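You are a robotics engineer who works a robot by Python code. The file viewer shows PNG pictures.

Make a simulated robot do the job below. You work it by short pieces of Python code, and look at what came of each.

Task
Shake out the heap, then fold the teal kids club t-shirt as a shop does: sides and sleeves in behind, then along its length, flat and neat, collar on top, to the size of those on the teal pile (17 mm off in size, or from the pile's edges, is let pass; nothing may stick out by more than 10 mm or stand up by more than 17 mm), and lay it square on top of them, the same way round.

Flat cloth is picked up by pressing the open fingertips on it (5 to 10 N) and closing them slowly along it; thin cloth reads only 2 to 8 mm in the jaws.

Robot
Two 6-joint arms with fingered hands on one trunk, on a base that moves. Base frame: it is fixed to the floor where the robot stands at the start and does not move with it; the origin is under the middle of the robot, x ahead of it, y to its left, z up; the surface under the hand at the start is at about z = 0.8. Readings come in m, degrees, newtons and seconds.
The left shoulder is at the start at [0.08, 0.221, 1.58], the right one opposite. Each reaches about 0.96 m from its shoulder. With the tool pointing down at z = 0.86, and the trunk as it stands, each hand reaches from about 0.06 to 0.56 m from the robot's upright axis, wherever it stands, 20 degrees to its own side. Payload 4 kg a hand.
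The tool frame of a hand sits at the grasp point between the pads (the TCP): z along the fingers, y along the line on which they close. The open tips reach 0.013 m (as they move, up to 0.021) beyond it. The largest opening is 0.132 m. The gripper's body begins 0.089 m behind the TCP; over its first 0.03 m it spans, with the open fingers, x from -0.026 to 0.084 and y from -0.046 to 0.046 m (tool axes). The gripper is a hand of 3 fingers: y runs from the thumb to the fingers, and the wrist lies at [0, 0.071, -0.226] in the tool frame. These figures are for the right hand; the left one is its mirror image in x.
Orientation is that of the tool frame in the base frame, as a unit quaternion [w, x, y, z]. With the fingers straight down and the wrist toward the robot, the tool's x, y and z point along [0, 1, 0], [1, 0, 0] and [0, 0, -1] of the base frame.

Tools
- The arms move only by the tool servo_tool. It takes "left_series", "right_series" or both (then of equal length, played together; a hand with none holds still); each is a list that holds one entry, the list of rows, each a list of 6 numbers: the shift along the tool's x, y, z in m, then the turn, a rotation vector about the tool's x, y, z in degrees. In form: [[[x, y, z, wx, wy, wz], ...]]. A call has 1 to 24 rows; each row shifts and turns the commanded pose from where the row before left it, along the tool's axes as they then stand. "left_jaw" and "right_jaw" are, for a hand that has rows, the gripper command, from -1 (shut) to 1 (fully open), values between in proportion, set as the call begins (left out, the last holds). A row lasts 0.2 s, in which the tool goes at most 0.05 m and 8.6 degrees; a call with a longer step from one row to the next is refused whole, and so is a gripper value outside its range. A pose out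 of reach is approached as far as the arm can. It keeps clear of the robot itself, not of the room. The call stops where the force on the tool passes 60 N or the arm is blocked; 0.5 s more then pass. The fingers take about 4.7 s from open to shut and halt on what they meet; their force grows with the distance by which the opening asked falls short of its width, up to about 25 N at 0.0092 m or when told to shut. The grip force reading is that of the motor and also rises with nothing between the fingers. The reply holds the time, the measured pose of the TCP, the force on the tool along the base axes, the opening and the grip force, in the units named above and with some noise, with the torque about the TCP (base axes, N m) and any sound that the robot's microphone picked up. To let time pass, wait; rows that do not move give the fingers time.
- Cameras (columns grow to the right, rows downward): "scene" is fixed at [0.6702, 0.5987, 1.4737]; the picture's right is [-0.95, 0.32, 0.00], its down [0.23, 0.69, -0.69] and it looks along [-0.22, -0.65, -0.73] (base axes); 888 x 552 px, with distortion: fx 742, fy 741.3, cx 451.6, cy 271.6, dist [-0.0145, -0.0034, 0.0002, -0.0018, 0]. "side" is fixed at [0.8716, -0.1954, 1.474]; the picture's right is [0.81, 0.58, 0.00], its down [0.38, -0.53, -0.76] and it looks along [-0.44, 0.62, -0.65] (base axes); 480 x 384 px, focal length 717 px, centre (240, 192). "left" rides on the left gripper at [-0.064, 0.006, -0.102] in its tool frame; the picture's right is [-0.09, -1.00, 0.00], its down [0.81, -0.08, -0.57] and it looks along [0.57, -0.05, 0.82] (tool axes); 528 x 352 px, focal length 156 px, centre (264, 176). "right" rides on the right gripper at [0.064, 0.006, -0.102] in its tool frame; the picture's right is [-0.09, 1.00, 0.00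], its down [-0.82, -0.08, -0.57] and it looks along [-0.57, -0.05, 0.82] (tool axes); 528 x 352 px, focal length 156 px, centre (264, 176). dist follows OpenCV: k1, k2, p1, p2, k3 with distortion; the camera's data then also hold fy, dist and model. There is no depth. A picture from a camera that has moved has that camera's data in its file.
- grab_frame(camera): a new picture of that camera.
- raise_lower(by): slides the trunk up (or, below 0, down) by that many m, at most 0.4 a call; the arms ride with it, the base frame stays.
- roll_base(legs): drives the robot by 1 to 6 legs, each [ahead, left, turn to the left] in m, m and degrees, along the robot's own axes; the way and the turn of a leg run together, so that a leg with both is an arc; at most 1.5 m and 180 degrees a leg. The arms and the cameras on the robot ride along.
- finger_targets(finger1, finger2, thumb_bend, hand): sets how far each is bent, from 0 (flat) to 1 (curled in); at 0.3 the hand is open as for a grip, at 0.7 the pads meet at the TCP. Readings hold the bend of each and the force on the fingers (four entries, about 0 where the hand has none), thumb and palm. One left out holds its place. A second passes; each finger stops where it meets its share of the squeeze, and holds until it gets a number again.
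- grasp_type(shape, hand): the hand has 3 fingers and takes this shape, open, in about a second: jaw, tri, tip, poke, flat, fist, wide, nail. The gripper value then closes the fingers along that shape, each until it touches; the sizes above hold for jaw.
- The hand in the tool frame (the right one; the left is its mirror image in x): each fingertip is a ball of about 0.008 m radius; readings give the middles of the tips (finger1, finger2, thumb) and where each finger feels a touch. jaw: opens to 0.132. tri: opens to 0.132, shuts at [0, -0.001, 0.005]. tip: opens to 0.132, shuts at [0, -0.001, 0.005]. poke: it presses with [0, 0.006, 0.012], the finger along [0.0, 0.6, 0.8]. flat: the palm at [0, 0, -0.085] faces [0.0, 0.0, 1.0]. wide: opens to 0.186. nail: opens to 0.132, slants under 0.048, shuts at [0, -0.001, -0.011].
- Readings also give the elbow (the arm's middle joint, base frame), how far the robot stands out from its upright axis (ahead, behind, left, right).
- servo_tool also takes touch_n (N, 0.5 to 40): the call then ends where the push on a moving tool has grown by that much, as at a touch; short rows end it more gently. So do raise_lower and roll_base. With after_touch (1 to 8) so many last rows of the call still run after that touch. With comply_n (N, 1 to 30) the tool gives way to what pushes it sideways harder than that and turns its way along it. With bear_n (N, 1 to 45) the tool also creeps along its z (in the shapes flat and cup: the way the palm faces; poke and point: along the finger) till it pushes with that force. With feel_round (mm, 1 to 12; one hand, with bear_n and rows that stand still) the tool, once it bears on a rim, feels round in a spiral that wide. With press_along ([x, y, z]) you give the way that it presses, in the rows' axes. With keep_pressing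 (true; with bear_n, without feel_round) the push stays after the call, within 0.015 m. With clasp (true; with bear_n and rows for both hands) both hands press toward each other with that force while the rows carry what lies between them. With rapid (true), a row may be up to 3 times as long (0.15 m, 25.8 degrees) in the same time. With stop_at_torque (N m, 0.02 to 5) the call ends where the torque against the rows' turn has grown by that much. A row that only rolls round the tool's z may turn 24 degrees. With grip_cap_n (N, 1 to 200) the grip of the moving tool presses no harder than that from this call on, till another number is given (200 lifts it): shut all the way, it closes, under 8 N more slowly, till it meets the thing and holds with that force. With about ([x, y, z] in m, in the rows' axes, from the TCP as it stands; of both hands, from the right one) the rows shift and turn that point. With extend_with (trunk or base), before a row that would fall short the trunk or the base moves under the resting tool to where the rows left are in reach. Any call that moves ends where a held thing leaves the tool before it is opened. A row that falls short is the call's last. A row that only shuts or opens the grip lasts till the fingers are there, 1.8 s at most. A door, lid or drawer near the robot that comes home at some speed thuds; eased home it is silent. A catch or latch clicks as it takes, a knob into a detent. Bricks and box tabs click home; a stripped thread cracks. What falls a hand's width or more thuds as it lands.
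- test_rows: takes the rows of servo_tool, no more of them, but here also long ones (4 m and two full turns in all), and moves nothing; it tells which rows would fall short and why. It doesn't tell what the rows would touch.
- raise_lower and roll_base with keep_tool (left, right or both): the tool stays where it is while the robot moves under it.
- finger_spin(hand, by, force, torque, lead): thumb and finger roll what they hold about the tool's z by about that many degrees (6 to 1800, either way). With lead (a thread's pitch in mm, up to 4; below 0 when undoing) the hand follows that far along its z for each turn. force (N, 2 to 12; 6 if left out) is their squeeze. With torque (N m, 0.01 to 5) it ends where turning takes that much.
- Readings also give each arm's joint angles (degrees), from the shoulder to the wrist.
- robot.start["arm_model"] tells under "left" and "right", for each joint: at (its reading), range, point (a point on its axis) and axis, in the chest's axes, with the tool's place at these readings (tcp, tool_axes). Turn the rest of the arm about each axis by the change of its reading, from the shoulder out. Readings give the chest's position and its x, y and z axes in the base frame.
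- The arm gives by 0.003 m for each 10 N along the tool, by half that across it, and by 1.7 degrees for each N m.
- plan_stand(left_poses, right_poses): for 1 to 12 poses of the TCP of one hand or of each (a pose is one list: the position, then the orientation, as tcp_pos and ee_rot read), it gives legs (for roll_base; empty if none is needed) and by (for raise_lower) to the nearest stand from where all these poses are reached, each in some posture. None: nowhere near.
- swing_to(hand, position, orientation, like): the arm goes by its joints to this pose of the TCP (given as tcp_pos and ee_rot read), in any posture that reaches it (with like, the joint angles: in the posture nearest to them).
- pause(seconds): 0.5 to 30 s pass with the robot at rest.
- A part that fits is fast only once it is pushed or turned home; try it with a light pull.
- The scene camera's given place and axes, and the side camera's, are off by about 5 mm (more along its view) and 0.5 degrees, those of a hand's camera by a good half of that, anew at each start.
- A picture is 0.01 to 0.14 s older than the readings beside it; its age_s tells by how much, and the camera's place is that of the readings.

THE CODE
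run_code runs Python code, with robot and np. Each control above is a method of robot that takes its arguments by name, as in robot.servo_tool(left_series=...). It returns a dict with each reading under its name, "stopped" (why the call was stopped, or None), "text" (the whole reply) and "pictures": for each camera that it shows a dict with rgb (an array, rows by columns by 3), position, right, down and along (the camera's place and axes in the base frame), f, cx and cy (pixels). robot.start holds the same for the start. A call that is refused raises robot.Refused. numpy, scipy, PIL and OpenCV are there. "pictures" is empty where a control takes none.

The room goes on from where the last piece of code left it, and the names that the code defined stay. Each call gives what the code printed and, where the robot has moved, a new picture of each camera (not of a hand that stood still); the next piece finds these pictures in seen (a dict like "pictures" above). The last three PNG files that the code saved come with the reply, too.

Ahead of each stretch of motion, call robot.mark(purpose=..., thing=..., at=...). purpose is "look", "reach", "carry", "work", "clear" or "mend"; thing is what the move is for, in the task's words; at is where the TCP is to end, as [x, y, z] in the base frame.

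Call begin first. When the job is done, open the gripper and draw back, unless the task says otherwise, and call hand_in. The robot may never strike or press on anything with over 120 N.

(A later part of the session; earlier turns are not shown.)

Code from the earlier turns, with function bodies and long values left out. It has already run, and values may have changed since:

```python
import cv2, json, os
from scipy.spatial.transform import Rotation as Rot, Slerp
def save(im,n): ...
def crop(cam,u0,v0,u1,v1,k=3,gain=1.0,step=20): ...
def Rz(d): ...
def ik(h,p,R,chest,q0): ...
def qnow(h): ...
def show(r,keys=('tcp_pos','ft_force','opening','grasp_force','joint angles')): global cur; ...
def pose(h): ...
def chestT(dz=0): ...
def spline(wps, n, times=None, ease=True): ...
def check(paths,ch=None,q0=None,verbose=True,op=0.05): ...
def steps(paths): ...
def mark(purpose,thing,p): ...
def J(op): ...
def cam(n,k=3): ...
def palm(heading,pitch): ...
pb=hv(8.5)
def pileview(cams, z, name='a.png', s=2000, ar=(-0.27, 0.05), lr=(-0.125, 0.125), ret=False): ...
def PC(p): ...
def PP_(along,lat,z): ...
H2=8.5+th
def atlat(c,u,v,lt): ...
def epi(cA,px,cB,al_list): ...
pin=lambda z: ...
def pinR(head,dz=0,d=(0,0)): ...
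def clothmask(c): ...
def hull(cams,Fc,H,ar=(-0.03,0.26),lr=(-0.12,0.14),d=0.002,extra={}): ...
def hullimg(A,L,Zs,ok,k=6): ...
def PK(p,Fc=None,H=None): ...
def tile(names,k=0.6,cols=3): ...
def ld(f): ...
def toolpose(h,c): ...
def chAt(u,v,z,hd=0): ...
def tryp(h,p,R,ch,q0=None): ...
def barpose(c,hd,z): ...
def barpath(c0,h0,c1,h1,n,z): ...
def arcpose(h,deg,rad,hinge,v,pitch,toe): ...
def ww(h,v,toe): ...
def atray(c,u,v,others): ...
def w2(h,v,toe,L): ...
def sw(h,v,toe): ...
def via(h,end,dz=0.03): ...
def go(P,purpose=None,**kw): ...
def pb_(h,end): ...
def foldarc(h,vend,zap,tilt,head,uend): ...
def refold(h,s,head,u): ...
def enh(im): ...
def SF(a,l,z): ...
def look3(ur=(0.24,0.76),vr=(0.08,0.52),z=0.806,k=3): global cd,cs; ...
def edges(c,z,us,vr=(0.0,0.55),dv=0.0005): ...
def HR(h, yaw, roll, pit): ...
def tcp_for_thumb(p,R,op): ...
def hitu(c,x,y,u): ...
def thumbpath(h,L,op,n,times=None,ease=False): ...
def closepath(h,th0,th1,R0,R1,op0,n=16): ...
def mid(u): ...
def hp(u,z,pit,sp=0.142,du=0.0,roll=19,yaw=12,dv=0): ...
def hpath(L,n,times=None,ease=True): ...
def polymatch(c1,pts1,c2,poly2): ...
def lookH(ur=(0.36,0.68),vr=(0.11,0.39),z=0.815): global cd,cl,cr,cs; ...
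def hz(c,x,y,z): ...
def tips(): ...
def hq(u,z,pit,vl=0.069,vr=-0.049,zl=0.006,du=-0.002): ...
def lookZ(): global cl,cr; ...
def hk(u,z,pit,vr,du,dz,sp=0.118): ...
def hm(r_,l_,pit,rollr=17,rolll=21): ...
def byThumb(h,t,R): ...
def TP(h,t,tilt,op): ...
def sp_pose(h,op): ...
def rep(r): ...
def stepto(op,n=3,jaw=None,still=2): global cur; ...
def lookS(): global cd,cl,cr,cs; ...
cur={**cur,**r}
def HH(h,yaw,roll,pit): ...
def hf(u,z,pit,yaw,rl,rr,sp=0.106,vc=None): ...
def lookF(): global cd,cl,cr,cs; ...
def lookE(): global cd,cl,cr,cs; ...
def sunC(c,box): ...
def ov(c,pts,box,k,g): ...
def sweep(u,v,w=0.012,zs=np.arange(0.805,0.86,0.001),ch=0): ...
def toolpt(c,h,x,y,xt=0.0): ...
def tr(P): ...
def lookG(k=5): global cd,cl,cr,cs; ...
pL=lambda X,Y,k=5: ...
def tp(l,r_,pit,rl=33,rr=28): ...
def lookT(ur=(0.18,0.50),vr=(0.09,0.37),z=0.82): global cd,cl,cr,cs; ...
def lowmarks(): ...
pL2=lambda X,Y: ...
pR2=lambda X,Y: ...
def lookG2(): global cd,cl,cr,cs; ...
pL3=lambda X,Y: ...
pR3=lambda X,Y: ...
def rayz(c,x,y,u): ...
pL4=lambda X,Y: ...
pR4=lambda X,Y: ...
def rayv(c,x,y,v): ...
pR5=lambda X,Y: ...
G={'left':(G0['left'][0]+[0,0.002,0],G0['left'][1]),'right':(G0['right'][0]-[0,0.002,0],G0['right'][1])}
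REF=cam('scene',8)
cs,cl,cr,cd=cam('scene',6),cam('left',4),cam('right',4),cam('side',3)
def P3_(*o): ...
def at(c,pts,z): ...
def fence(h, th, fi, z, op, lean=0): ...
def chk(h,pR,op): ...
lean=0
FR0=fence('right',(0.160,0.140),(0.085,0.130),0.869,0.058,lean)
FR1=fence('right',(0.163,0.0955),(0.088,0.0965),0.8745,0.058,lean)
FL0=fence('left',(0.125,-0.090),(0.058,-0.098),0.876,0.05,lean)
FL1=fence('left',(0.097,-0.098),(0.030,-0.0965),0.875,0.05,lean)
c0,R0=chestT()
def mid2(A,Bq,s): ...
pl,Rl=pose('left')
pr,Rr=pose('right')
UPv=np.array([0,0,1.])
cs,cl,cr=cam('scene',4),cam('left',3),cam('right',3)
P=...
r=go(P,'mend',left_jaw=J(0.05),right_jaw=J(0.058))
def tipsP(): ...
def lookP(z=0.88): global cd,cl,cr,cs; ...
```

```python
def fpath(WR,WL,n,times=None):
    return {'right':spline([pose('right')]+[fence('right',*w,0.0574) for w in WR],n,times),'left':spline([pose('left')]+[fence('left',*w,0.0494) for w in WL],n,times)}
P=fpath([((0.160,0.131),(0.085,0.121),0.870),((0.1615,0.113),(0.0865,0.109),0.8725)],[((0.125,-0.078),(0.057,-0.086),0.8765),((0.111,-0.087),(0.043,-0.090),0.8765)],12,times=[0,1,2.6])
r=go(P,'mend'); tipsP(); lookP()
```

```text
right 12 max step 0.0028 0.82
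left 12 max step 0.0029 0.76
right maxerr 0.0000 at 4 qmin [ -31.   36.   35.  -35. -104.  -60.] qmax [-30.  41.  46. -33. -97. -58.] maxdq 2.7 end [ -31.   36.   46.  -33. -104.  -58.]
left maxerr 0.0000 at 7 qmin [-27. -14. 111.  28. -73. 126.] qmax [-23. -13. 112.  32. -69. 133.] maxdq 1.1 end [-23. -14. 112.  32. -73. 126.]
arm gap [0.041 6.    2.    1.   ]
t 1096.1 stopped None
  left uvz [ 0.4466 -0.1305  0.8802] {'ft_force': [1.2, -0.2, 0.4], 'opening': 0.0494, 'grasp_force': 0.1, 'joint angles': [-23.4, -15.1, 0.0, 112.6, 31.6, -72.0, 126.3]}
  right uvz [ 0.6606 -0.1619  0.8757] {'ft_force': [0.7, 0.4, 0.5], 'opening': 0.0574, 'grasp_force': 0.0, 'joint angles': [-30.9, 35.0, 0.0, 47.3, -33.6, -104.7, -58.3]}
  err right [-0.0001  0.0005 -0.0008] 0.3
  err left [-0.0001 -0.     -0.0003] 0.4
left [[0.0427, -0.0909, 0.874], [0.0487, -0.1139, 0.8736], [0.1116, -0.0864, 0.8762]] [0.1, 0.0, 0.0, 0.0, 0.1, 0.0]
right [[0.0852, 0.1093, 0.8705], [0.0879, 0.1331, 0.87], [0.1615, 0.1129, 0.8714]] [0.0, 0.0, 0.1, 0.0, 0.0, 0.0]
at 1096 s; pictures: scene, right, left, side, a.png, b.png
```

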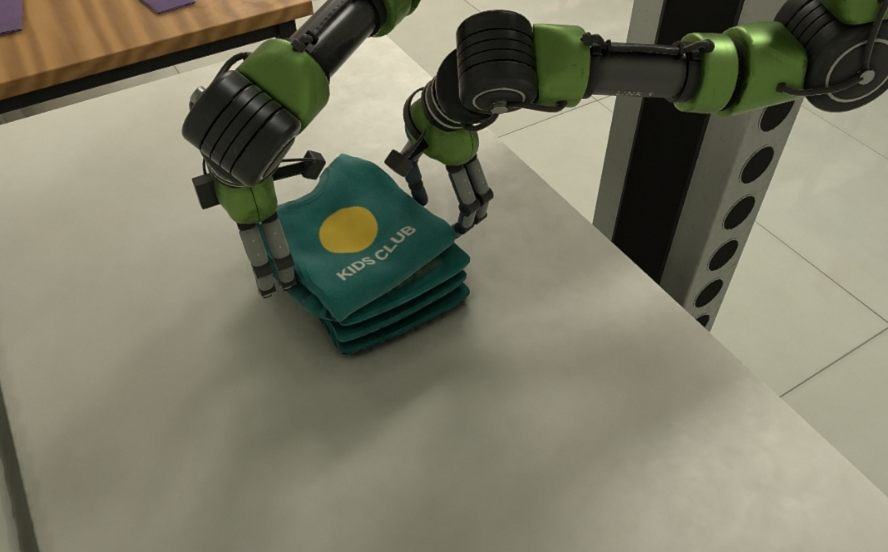

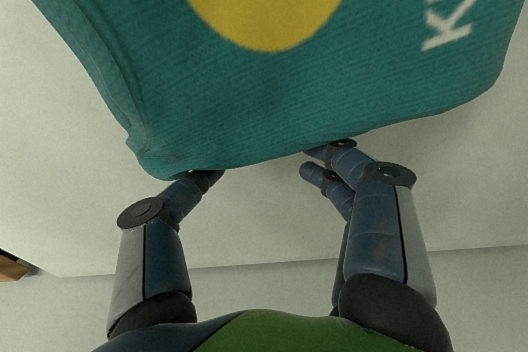

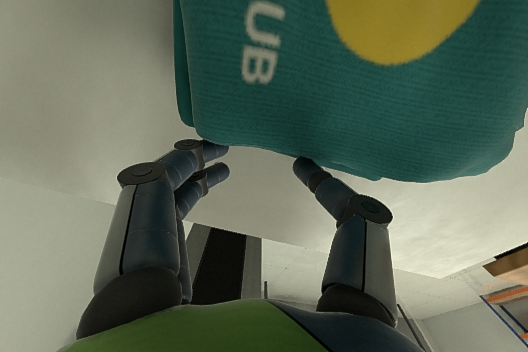

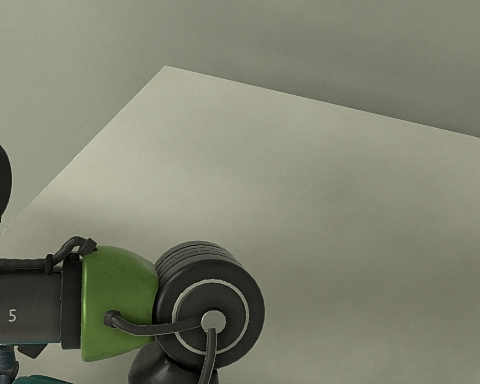

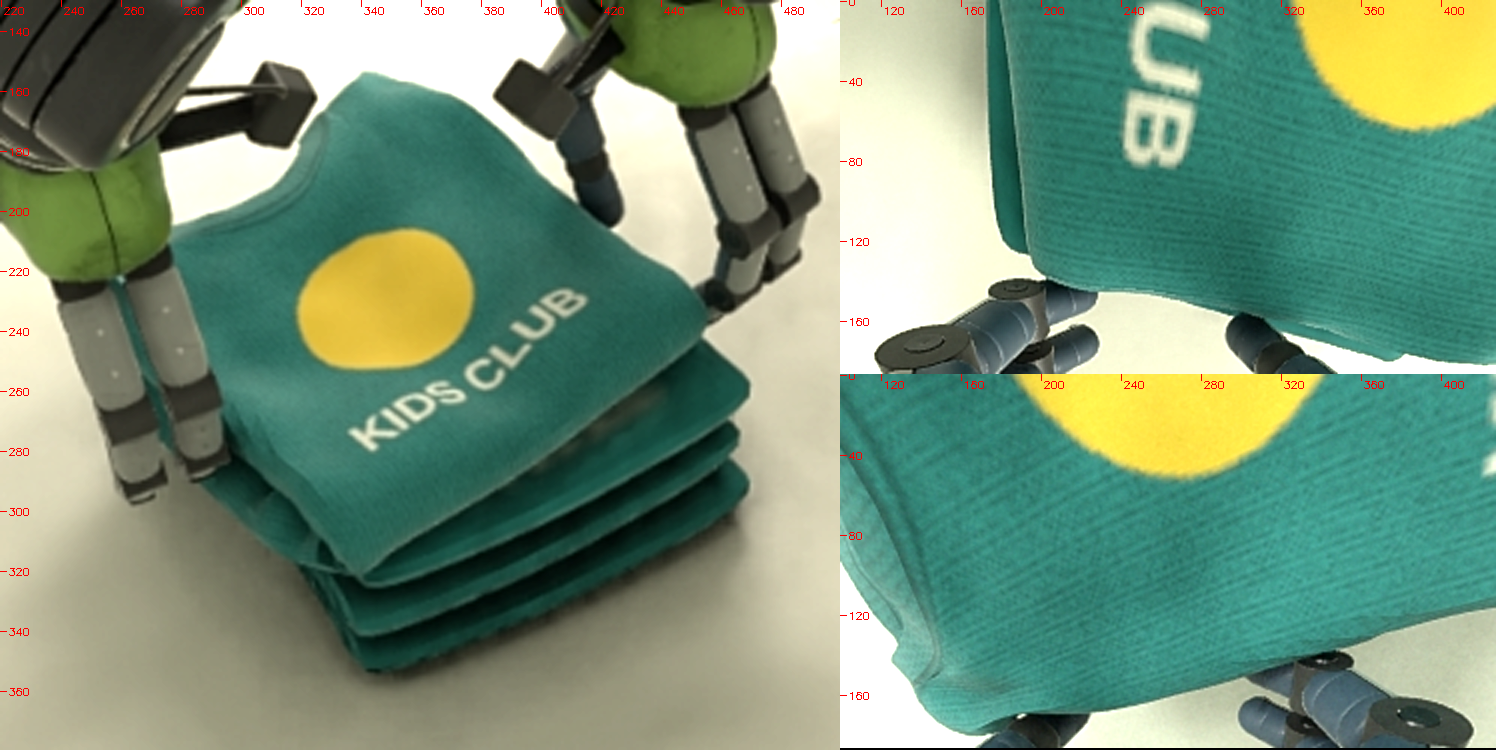

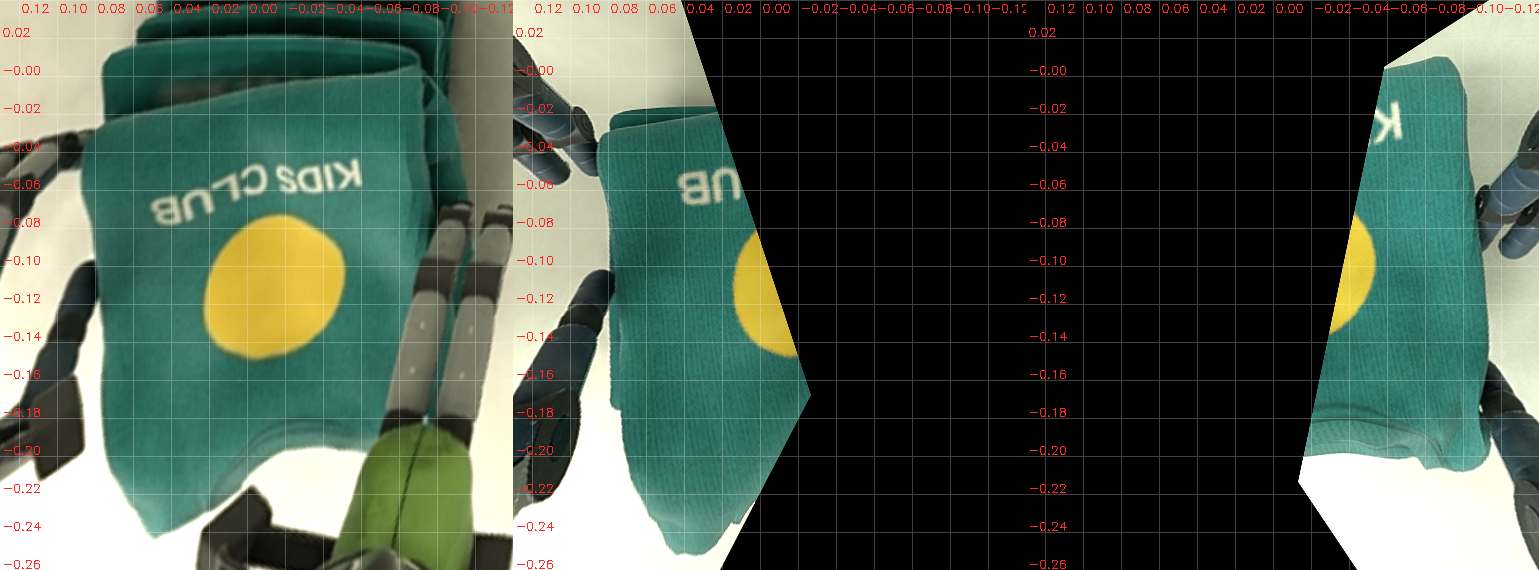

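```python
cs,cl,cr,cd=cam('scene',8),cam('left',3),cam('right',4),cam('side',4)
save(crop(cs,235,190,375,345,6,2.2,10),'a.png')
save(crop(cr,100,90,400,200,5,2.2,20),'b.png')
save(crop(cd,0,320,200,384,6,2.0,10),'c.png')
for h in G: print(h,cur[h+'_ft_force'])
```

```text
left [1.2, -0.2, 0.4]
right [0.7, 0.4, 0.5]
at 1096 s; pictures: a.png, b.png, c.png
```

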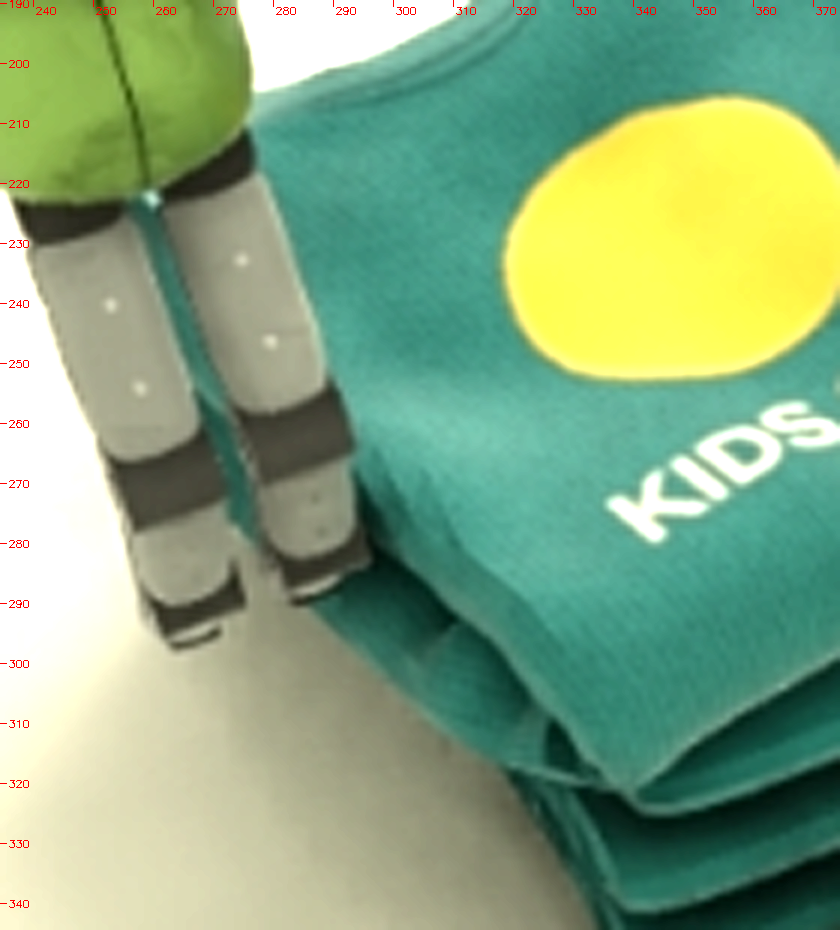

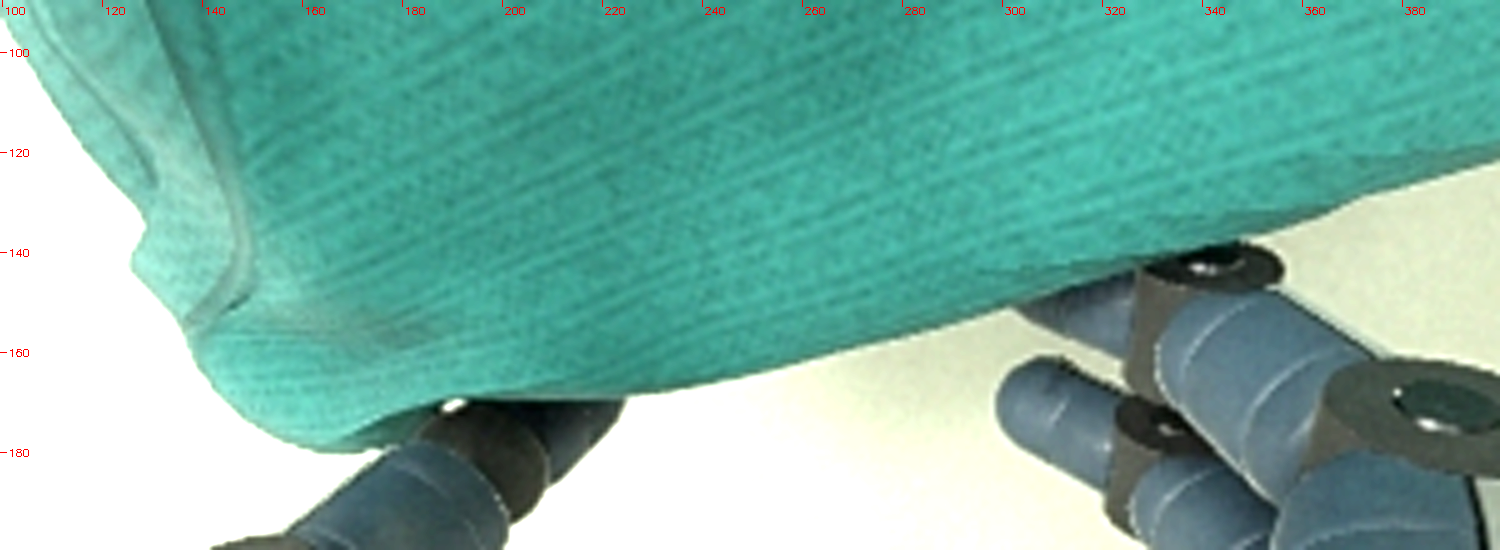

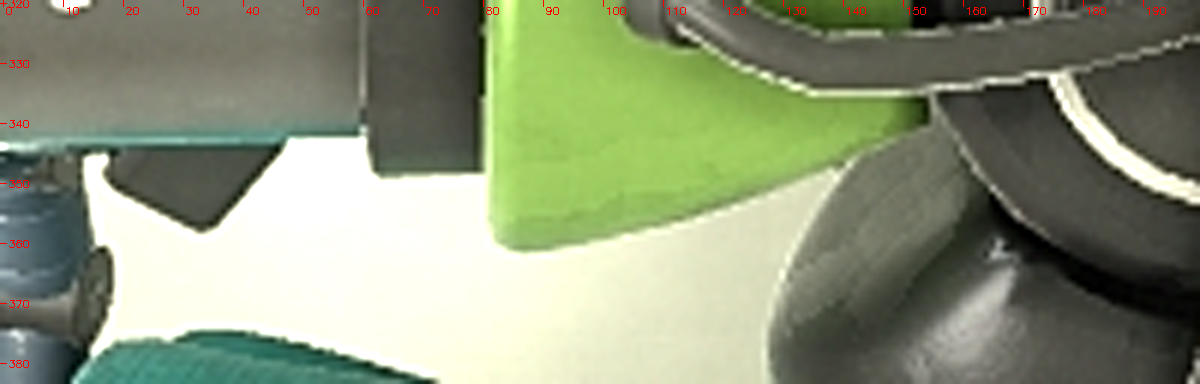

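```python
HD=H2+9.0
def byFing(a,l,z,R,op): return (PP_(a,l,z)-R@np.array([0,op/2+0.008,0.005]),R)
Rp=palm(HD,79)
pl,Rl=pose('left'); pr,Rr=pose('right'); Rre=palm(99,48)
e=byFing(0.102,-0.049,0.908,Rp,0.021)
P={'left':spline([(pl,Rl),(pl-0.008*pb+0.016*UPv,mid2(Rl,Rp,0.1)),(PP_(0.092,-0.092,0.918),mid2(Rl,Rp,0.55)),e],17,times=[0,1,2.6,4.4]),
   'right':spline([(pr,Rr),(pr+0.016*pb+0.012*UPv,mid2(Rr,Rre,0.08)),(PP_(0.16,0.152,0.912),mid2(Rr,Rre,0.55)),(PP_(0.20,0.158,0.925),Rre)],17,times=[0,1.2,2.8,4.4])}
print(chk('left',e,0.021))
r=go(P,'mend',left_jaw=J(0.021),right_jaw=J(0.04)); tipsP(); lookP()
save(np.hstack([crop(cl,100,0,428,260,3,2.0,20)]),'c.png')
```

```text
[[0.1079, -0.086, 0.9017], [0.1139, -0.0471, 0.908], [0.0901, -0.0509, 0.908], [0.108, -0.0867, 1.0075]]
left 17 max step 0.0072 9.27
right 17 max step 0.0126 4.47
left maxerr 0.0284 at 16 qmin [ -32.  -15.  104.   22. -115.   53.] qmax [-23.  -2. 114.  36. -73. 125.] maxdq 6.5 end [ -32.   -2.  104.   22. -115.   53.]
right maxerr 0.0000 at 1 qmin [ -31.   29.   45.  -33. -103.  -93.] qmax [ -6.  37.  64.   2. -93. -58.] maxdq 4.2 end [ -6.  29.  63.   2. -93. -93.]
arm gap [0.051 0.    2.    1.   ]
left hand would fall short: row 13, 14, 15, 16, 17 (row 13: joint 5 at its end (1 is at the shoulder); short by 0.003 m and 4.0 degrees; the last pose is in reach with the trunk moved by 0.1 m; with extend_with the robot looks for a place from which the rows are in reach)
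left fingertips at the last pose, as now bent (base frame): [[0.532, -0.048, 0.91], [0.522, -0.026, 0.91], [0.467, -0.065, 0.899]]
right fingertips at the last pose, as now bent (base frame): [[0.718, -0.057, 0.946], [0.74, -0.048, 0.946], [0.75, -0.105, 0.897]]
left [[0.0427, -0.0909, 0.874], [0.0487, -0.1139, 0.8736], [0.1116, -0.0864, 0.8762]] [0.1, 0.0, 0.0, 0.0, 0.1, 0.0]
right [[0.0852, 0.1093, 0.8705], [0.0879, 0.1331, 0.87], [0.1615, 0.1129, 0.8714]] [0.0, 0.0, 0.1, 0.0, 0.0, 0.0]
at 1096 s; pictures: scene, side, a.png, b.png, c.png
```

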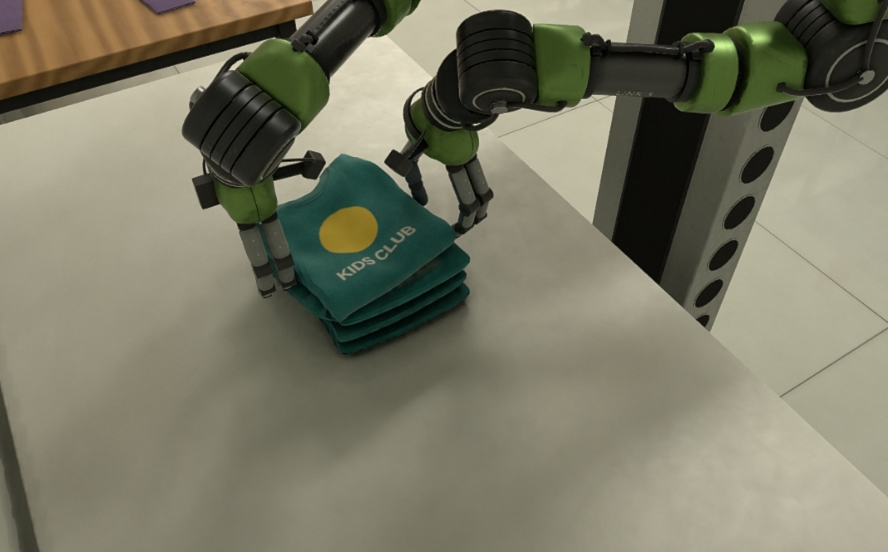

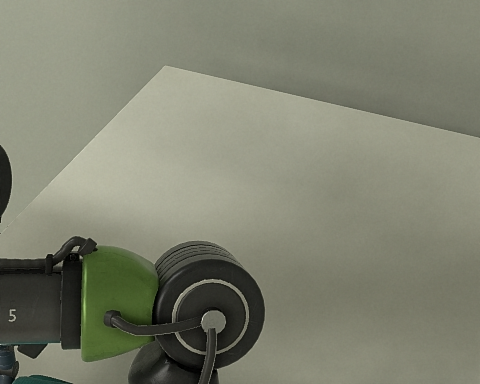

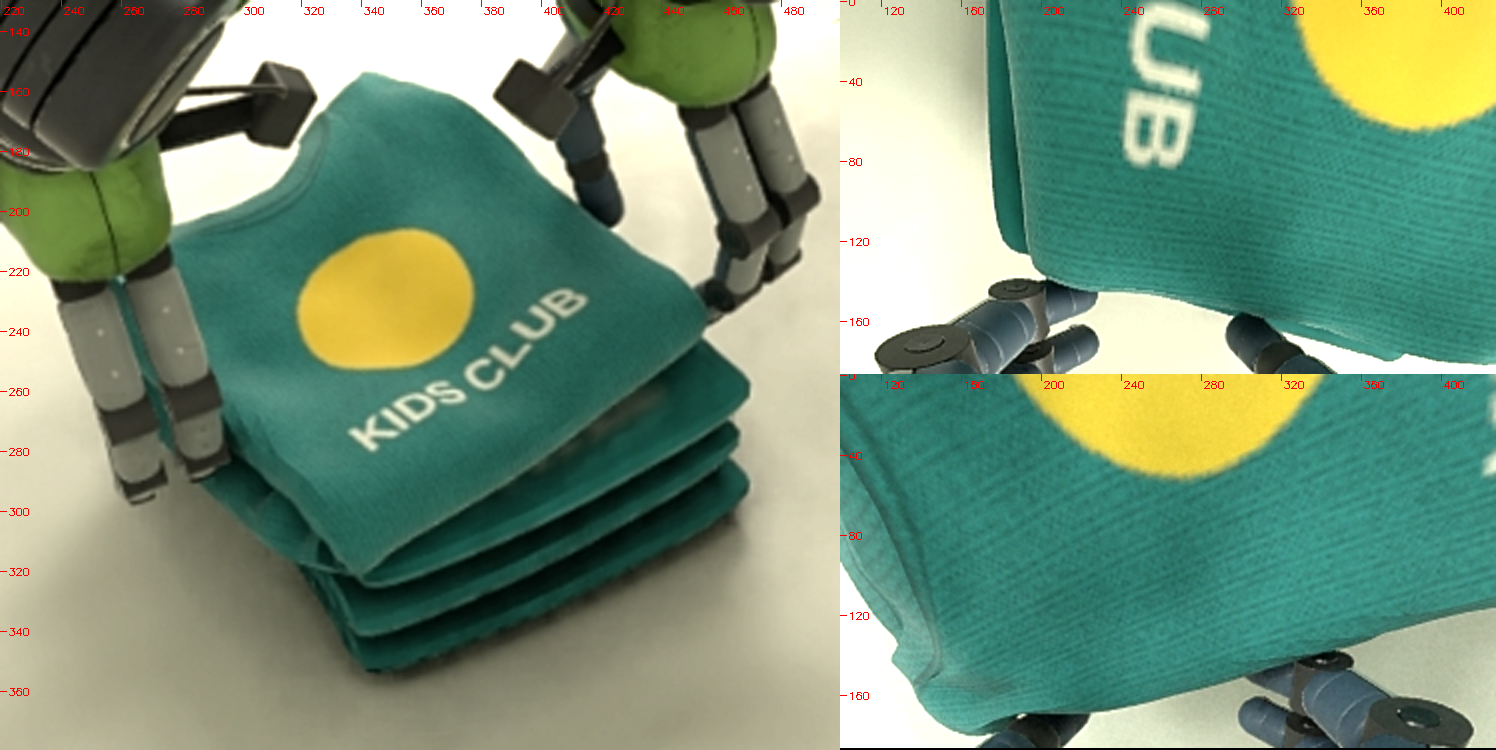

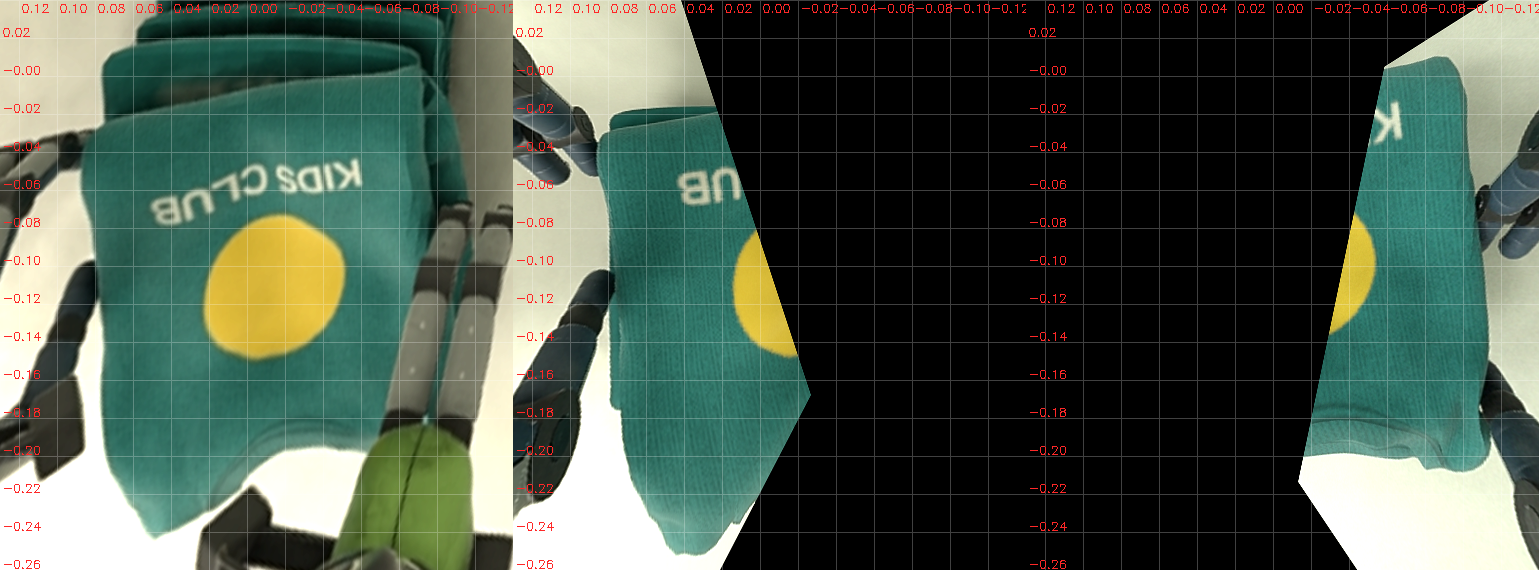

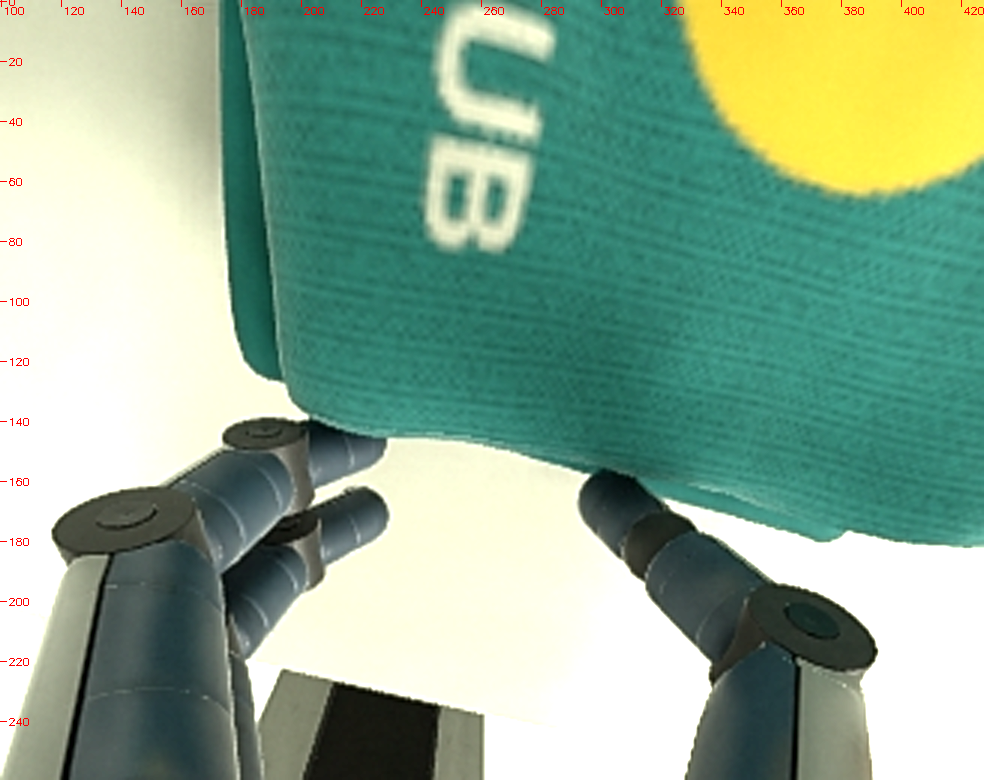

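```python
tests=[byFing(0.102,-0.049,0.908,Rp,0.021),byFing(0.102,-0.049,0.881,Rp,0.021),byFing(0.102,-0.049,0.881,palm(HD,70),0.004),byFing(0.075,-0.075,0.892,palm(HD-10,68),0.004)]
c0,R0=chestT()
for du,dz in ((0,0.06),(0,0.09),(0,0.11),(-0.1,0.06),(-0.15,0.0)):
    print(du,dz,[(lambda a:(a[0].round().astype(int).tolist(),round(float(a[1]),3)))(ik('left',*t_,(c0+[du,0,dz],R0),np.array([-32,-2,104,22,-110,53.]))) for t_ in tests])
print(cur['trunk travel left (down, up)'])
```

```text
0 0.06 [([-31, 2, 92, 21, -115, 48], 0.0), ([-31, 2, 87, 21, -110, 46], 0.0), ([-34, -1, 91, 15, -104, 48], 0.0), ([-33, -8, 100, 11, -107, 37], 0.0)]
0 0.09 [([-31, 2, 87, 21, -110, 46], 0.0), ([-31, 3, 81, 20, -106, 45], 0.0), ([-34, -1, 85, 14, -99, 46], 0.0), ([-33, -8, 95, 11, -102, 36], 0.0)]
0 0.11 [([-31, 3, 83, 20, -107, 45], 0.0), ([-31, 4, 77, 20, -102, 43], 0.0), ([-34, 0, 81, 14, -96, 45], 0.0), ([-33, -7, 91, 10, -98, 35], 0.0)]
-0.1 0.06 [([-25, 16, 74, 18, -113, 41], 0.0), ([-25, 17, 68, 18, -108, 39], 0.0), ([-27, 13, 74, 13, -102, 40], 0.0), ([-26, 5, 86, 9, -107, 29], 0.0)]
-0.15 0.0 [([-23, 22, 74, 18, -115, 41], 0.019), ([-23, 24, 68, 18, -115, 39], 0.002), ([-24, 19, 75, 13, -110, 39], 0.0), ([-23, 12, 87, 8, -115, 27], 0.0)]
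[-0.724, 0.116]
at 1096 s; pictures: none, as the robot has not moved
```

```python
pl,Rl=pose('left'); pr,Rr=pose('right')
P={'left':spline([(pl,Rl),(pl-0.008*pb+0.010*UPv,Rl)],3),'right':spline([(pr,Rr),(pr+0.015*pb+0.013*UPv,Rr)],3)}
r=go(P,'mend',quiet=True)
r=robot.raise_lower(by=0.09); show(r)
pl,Rl=pose('left')
P={'left':spline([(pl,Rl),(PP_(0.094,-0.082,0.945),mid2(Rl,Rp,0.55)),e],16,times=[0,1.1,2])}
r=go(P,'mend',left_jaw=J(0.021)); tipsP(); lookP()
save(np.hstack([crop(cl,100,0,428,260,3,2.0,20)]),'c.png')
```

```text
left 3 max step 0.0055 0.0
right 3 max step 0.0085 0.0
left maxerr 0.0000 at 2 qmin [-24. -16. 113.  31. -73. 126.] qmax [-23. -15. 114.  32. -72. 127.] maxdq 1.1 end [-24. -16. 114.  31. -73. 127.]
right maxerr 0.0000 at 1 qmin [ -31.   37.   42.  -34. -104.  -58.] qmax [ -30.   39.   44.  -34. -103.  -58.] maxdq 3.3 end [ -30.   39.   42.  -34. -103.  -58.]
arm gap [0.053 0.    2.    1.   ]
  err left [0.0001 0.0004 0.0004] 0.1
  err right [ 0.0005 -0.0003  0.0005] 0.0
t 1098.7 stopped None
  left uvz [ 0.4385 -0.1305  0.9804] {'ft_force': [0.0, -0.4, 0.0], 'opening': 0.0494, 'grasp_force': 0.1, 'joint angles': [-24.0, -16.2, 0.0, 115.1, 31.1, -72.9, 127.5]}
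  right uvz [ 0.6753 -0.1611  0.9786] {'ft_force': [0.3, 0.3, 0.2], 'opening': 0.0574, 'grasp_force': 0.1, 'joint angles': [-30.2, 37.6, 0.0, 44.9, -33.9, -104.4, -59.0]}
left 16 max step 0.007 7.91
left maxerr 0.0000 at 8 qmin [ -31.  -15.   87.   21. -110.   46.] qmax [-23.   2. 113.  36. -75. 124.] maxdq 6.5 end [ -31.    2.   87.   21. -110.   46.]
arm gap [ 0.006 11.     1.     1.   ]
t 1102.5 stopped None
  left uvz [ 0.4755 -0.1562  0.9094] {'ft_force': [-0.8, -0.4, 0.5], 'opening': 0.0202, 'grasp_force': 0.1, 'joint angles': [-31.0, 1.5, 0.0, 87.8, 20.8, -109.8, 46.5]}
  right uvz [ 0.6758 -0.1613  0.9789] {'ft_force': [0.1, 0.8, 0.3], 'opening': 0.0574, 'grasp_force': 0.1, 'joint angles': [-30.2, 37.4, 0.0, 45.3, -33.9, -104.7, -59.1]}
  err left [ 0.0005 -0.0007  0.    ] 0.4
left [[0.1151, -0.0477, 0.9079], [0.0907, -0.0503, 0.9068], [0.1088, -0.0854, 0.9018]] [0.0, 0.0, 0.0, 0.0, 0.0, 0.0]
right [[0.0856, 0.1245, 0.9737], [0.0883, 0.1483, 0.9732], [0.1619, 0.128, 0.9746]] [0.1, 0.0, 0.1, 0.0, 0.0, 0.0]
at 1102 s; pictures: scene, right, left, side, a.png, b.png, c.png
```

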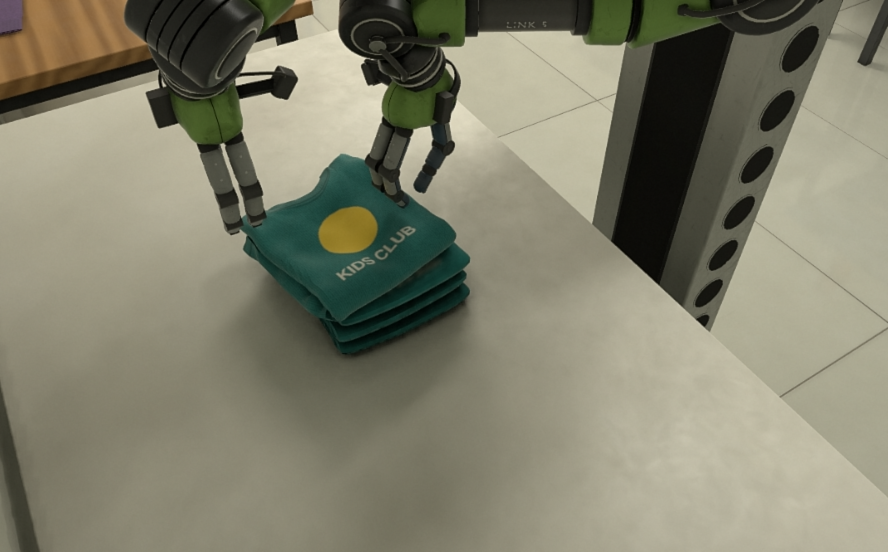

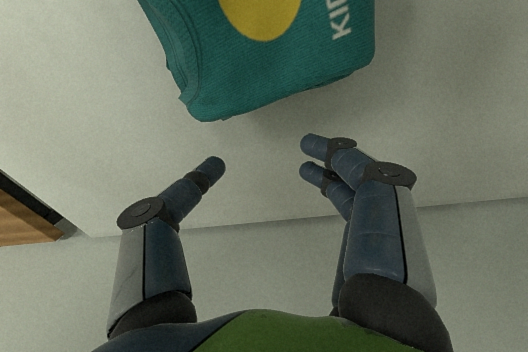

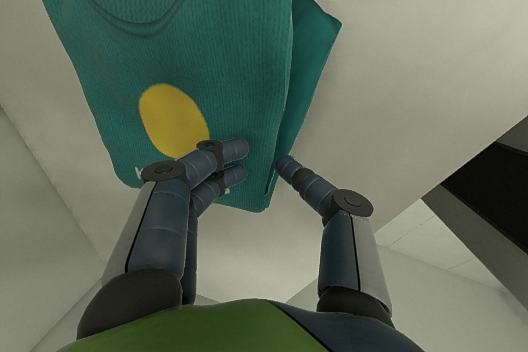

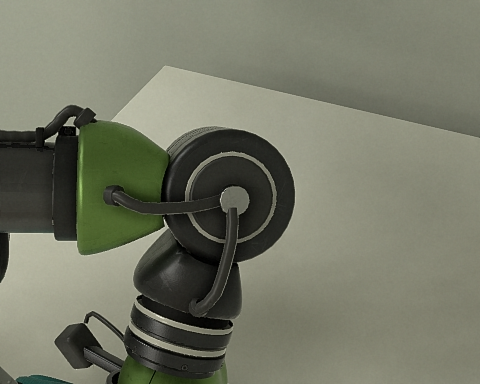

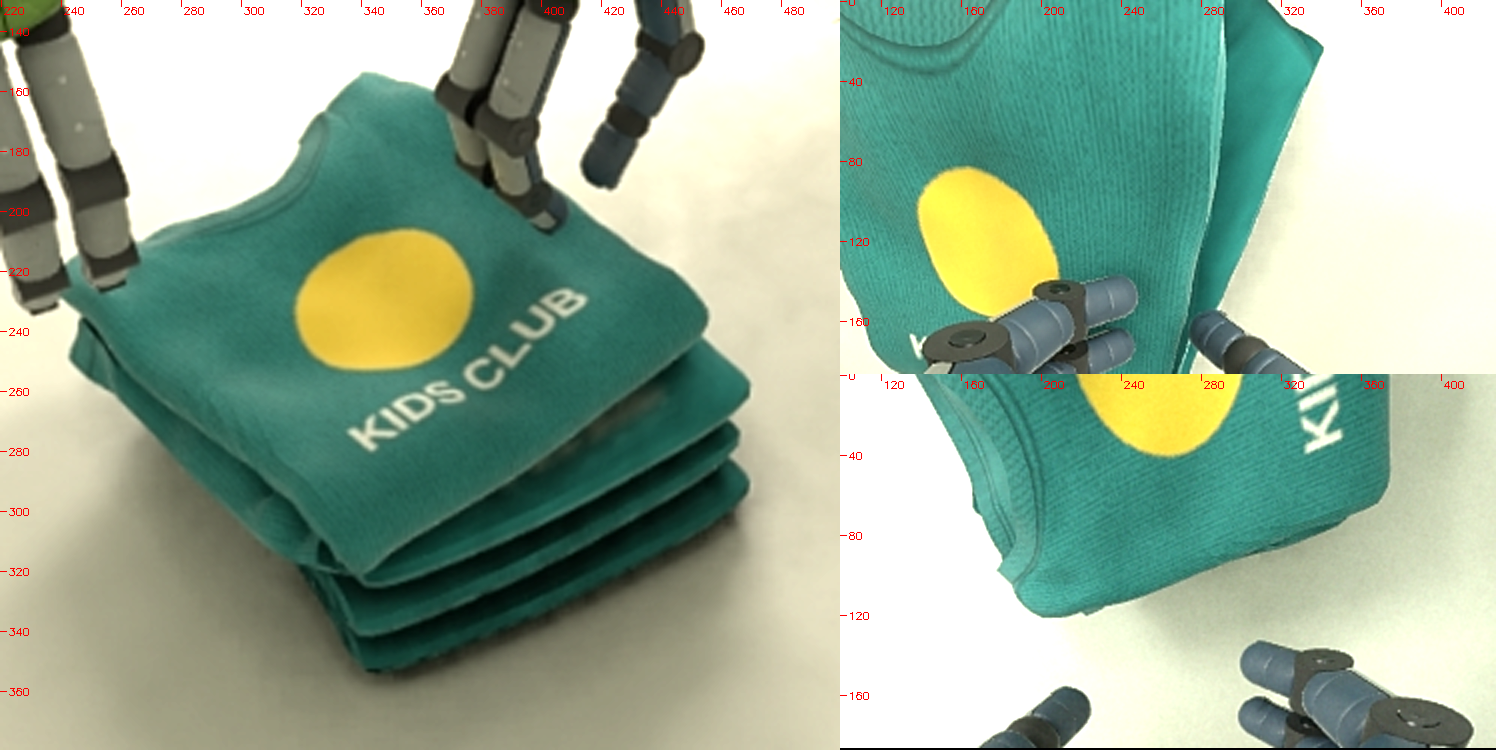

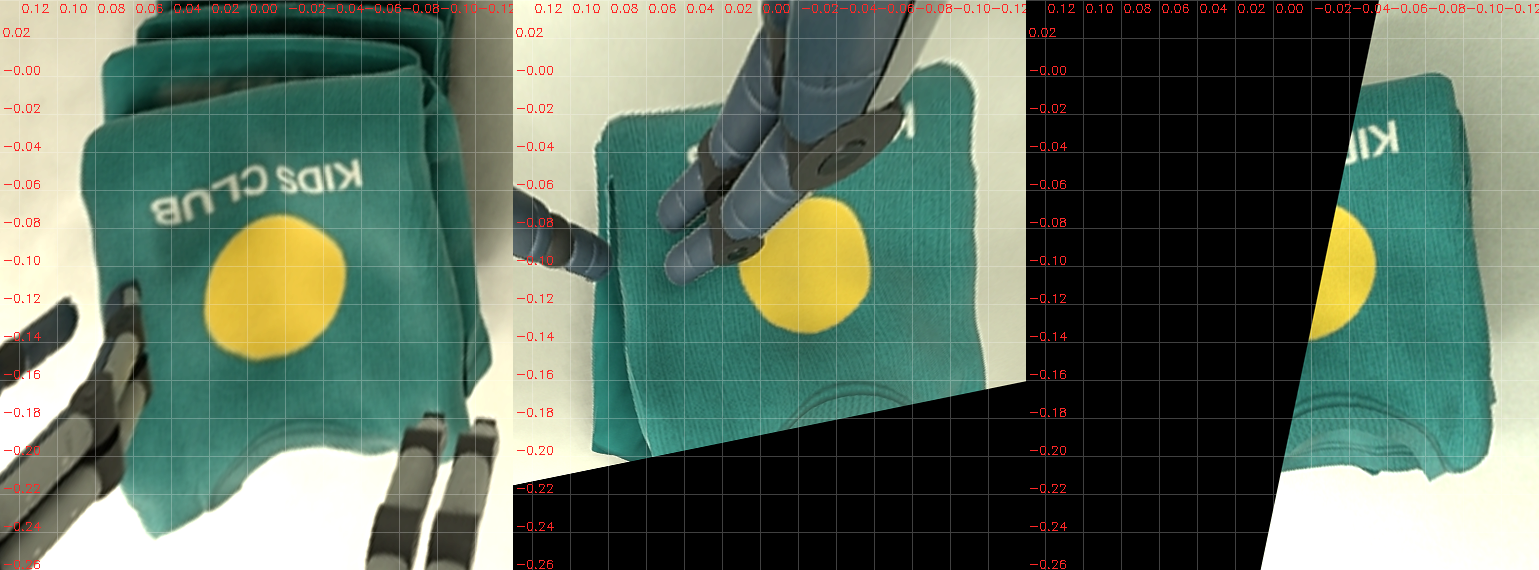

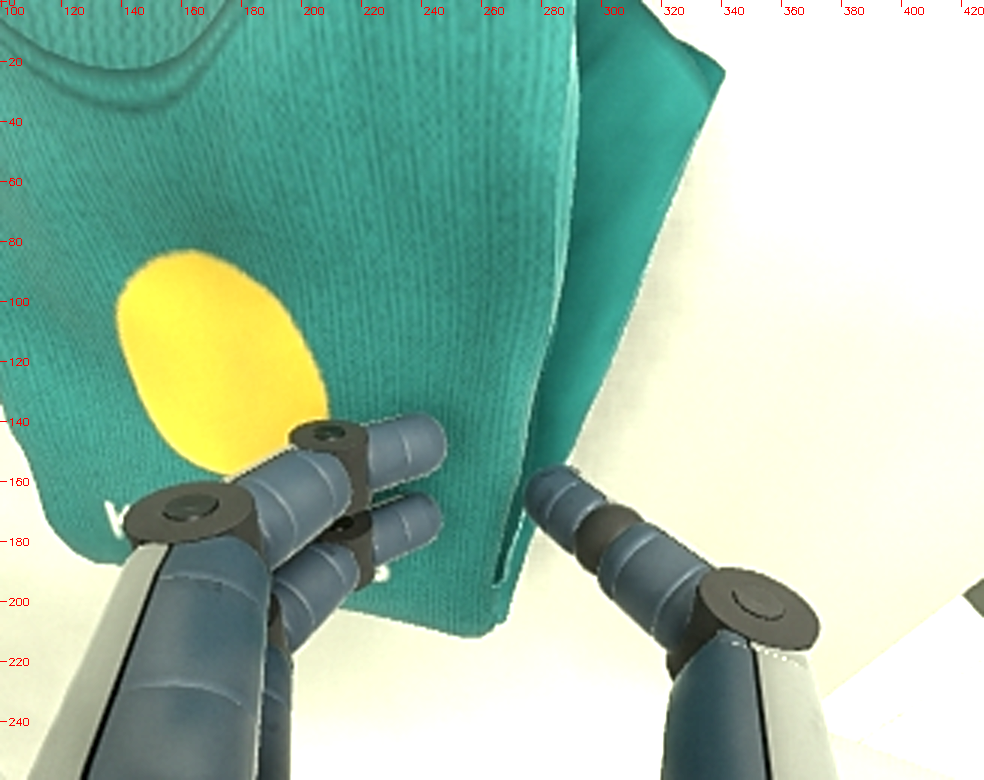

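```python
f0=np.array(cur['left_ft_force'])
w=byFing(0.098,-0.053,0.8825,Rp,0.0202)
P={'left':spline([pose('left'),byFing(0.098,-0.053,0.897,Rp,0.0202),w],8,times=[0,1,2.6])}
r=go(P,'mend'); tipsP(); print(np.array(cur['left_ft_force'])-f0)
cl=cam('left',3); save(crop(cl,160,40,380,240,4,2.0,20),'c.png')
```

```text
left 8 max step 0.0043 0.13
left maxerr 0.0000 at 5 qmin [ -31.    1.   83.   20. -109.   44.] qmax [ -30.    2.   87.   21. -106.   46.] maxdq 1.0 end [ -30.    2.   83.   20. -106.   44.]
arm gap [0.012 0.    1.    1.   ]
t 1104.4 stopped None
  left uvz [ 0.4707 -0.1518  0.8848] {'ft_force': [-0.3, -0.5, 1.9], 'opening': 0.0203, 'grasp_force': 0.1, 'joint angles': [-31.0, 1.5, 0.0, 83.7, 20.0, -106.4, 45.3]}
  right uvz [ 0.6758 -0.1613  0.979 ] {'ft_force': [0.0, 0.9, 0.3], 'opening': 0.0574, 'grasp_force': 0.1, 'joint angles': [-30.2, 37.4, 0.0, 45.3, -33.9, -104.6, -59.1]}
  err left [-0.0005 -0.0001  0.0008] 0.4
left [[0.1103, -0.0522, 0.8831], [0.0859, -0.0549, 0.8823], [0.104, -0.09, 0.8772]] [0.0, 0.0, 0.1, 0.0, 0.0, 0.1]
right [[0.0856, 0.1245, 0.9738], [0.0883, 0.1483, 0.9733], [0.1619, 0.128, 0.9747]] [0.0, 0.0, 0.0, 0.0, 0.0, 0.0]
[ 0.5 -0.1  1.4]
at 1104 s; pictures: scene, left, side, c.png
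```

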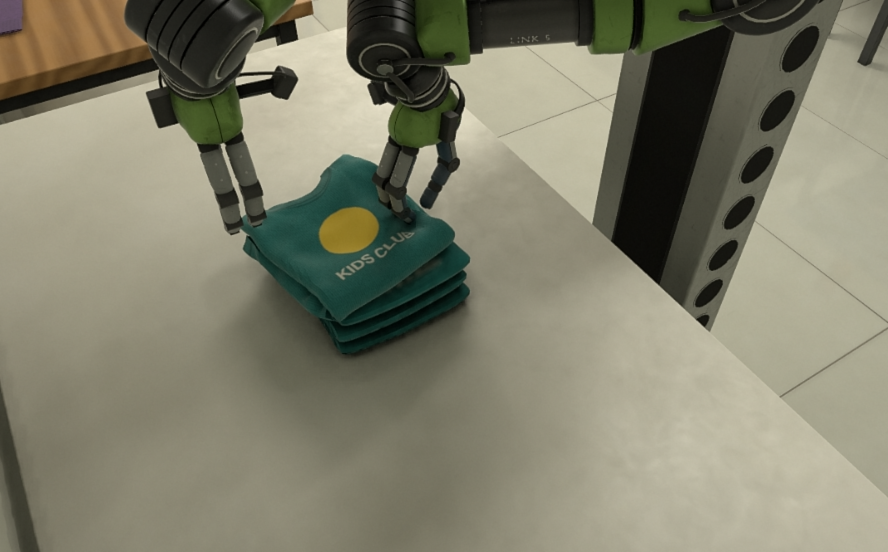

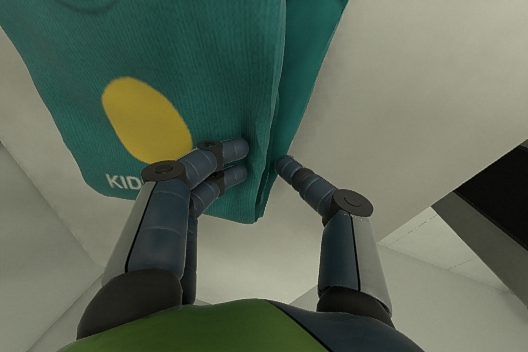

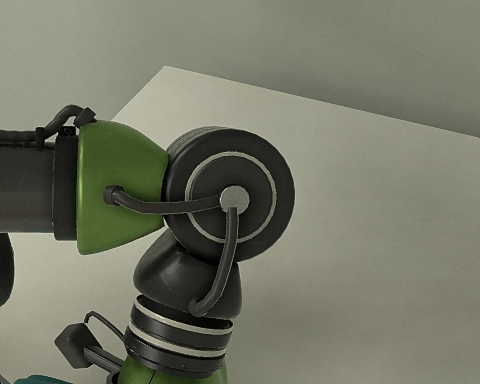

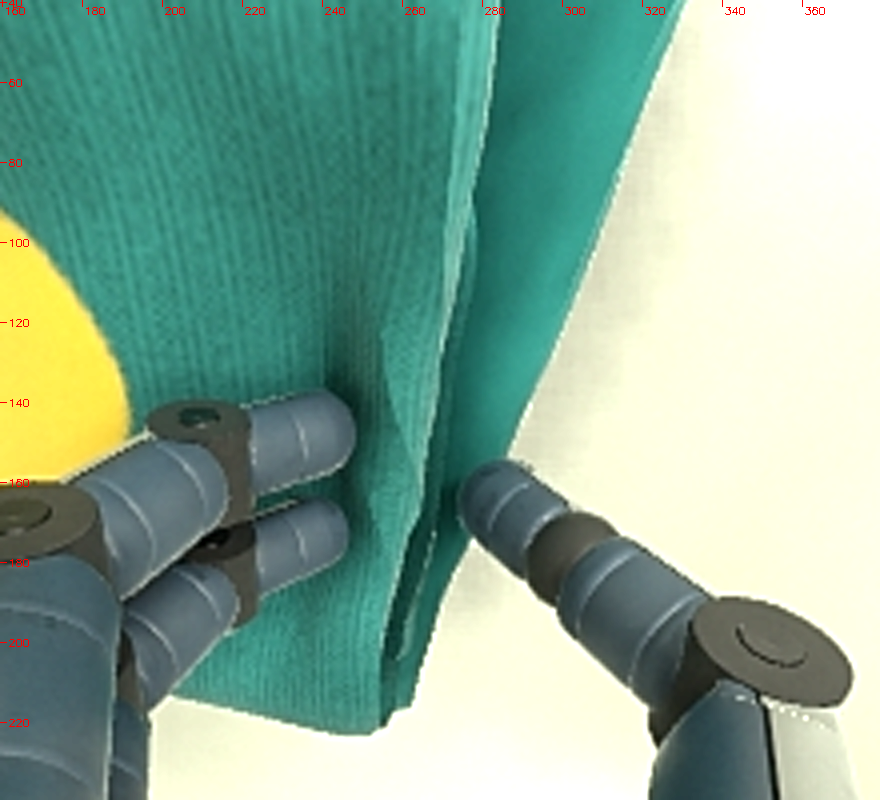

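```python
ps=[]
for i in range(1,9):
    op=max(0.004,0.0203-0.0056*max(0,i-0.3)); pit=np.degrees(np.arccos(0.0088/(op+0.017)))
    ps.append(byFing(0.098,-0.0535,0.882,palm(HD,pit),op))
P={'left':ps}
r=go(P,'mend',left_jaw=-1,grip_cap_n=14); tipsP(); print(np.array(cur['left_ft_force'])-f0, cur['left_fingertips'])
cl=cam('left',3); save(crop(cl,160,40,380,240,4,2.0,20),'c.png')
cs=cam('scene',3); save(np.hstack([crop(REF,240,130,500,380,3,1.3),crop(cs,240,130,500,380,3,1.5)]),'a.png')
```

```text
left 8 max step 0.0029 4.91
left maxerr 0.0000 at 2 qmin [ -36.   -4.   85.   11. -103.   45.] qmax [-32.  -0.  88.  17. -95.  48.] maxdq 3.9 end [-36.  -4.  88.  11. -95.  48.]
arm gap [0.041 0.    1.    1.   ]
t 1106.2 stopped None
  left uvz [ 0.4779 -0.1501  0.883 ] {'ft_force': [-0.7, -0.6, 3.2], 'opening': 0.0, 'grasp_force': 14.2, 'joint angles': [-36.4, -4.1, 0.0, 89.3, 11.3, -95.0, 48.5]}
  right uvz [ 0.6756 -0.1612  0.9791] {'ft_force': [-0.1, 1.2, 0.4], 'opening': 0.0574, 'grasp_force': 0.0, 'joint angles': [-30.2, 37.5, 0.0, 45.2, -33.9, -104.6, -59.1]}
  err left [-0.0001  0.      0.0007] 0.2
left [[0.11, -0.0533, 0.8802], [0.087, -0.0584, 0.8801], [0.1, -0.0714, 0.8742]] [0.0, 0.0, 0.0, 0.0, 0.1, 0.1]
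right [[0.0855, 0.1243, 0.9739], [0.0883, 0.1481, 0.9734], [0.1618, 0.1278, 0.9748]] [0.0, 0.0, 0.0, 0.0, 0.1, 0.0]
[ 0.1 -0.2  2.7] [[-0.0119, 0.0075, 0.0066], [0.0116, 0.0062, 0.006], [0.0008, -0.0098, 0.0051]]
at 1106 s; pictures: scene, left, side, c.png, a.png
```

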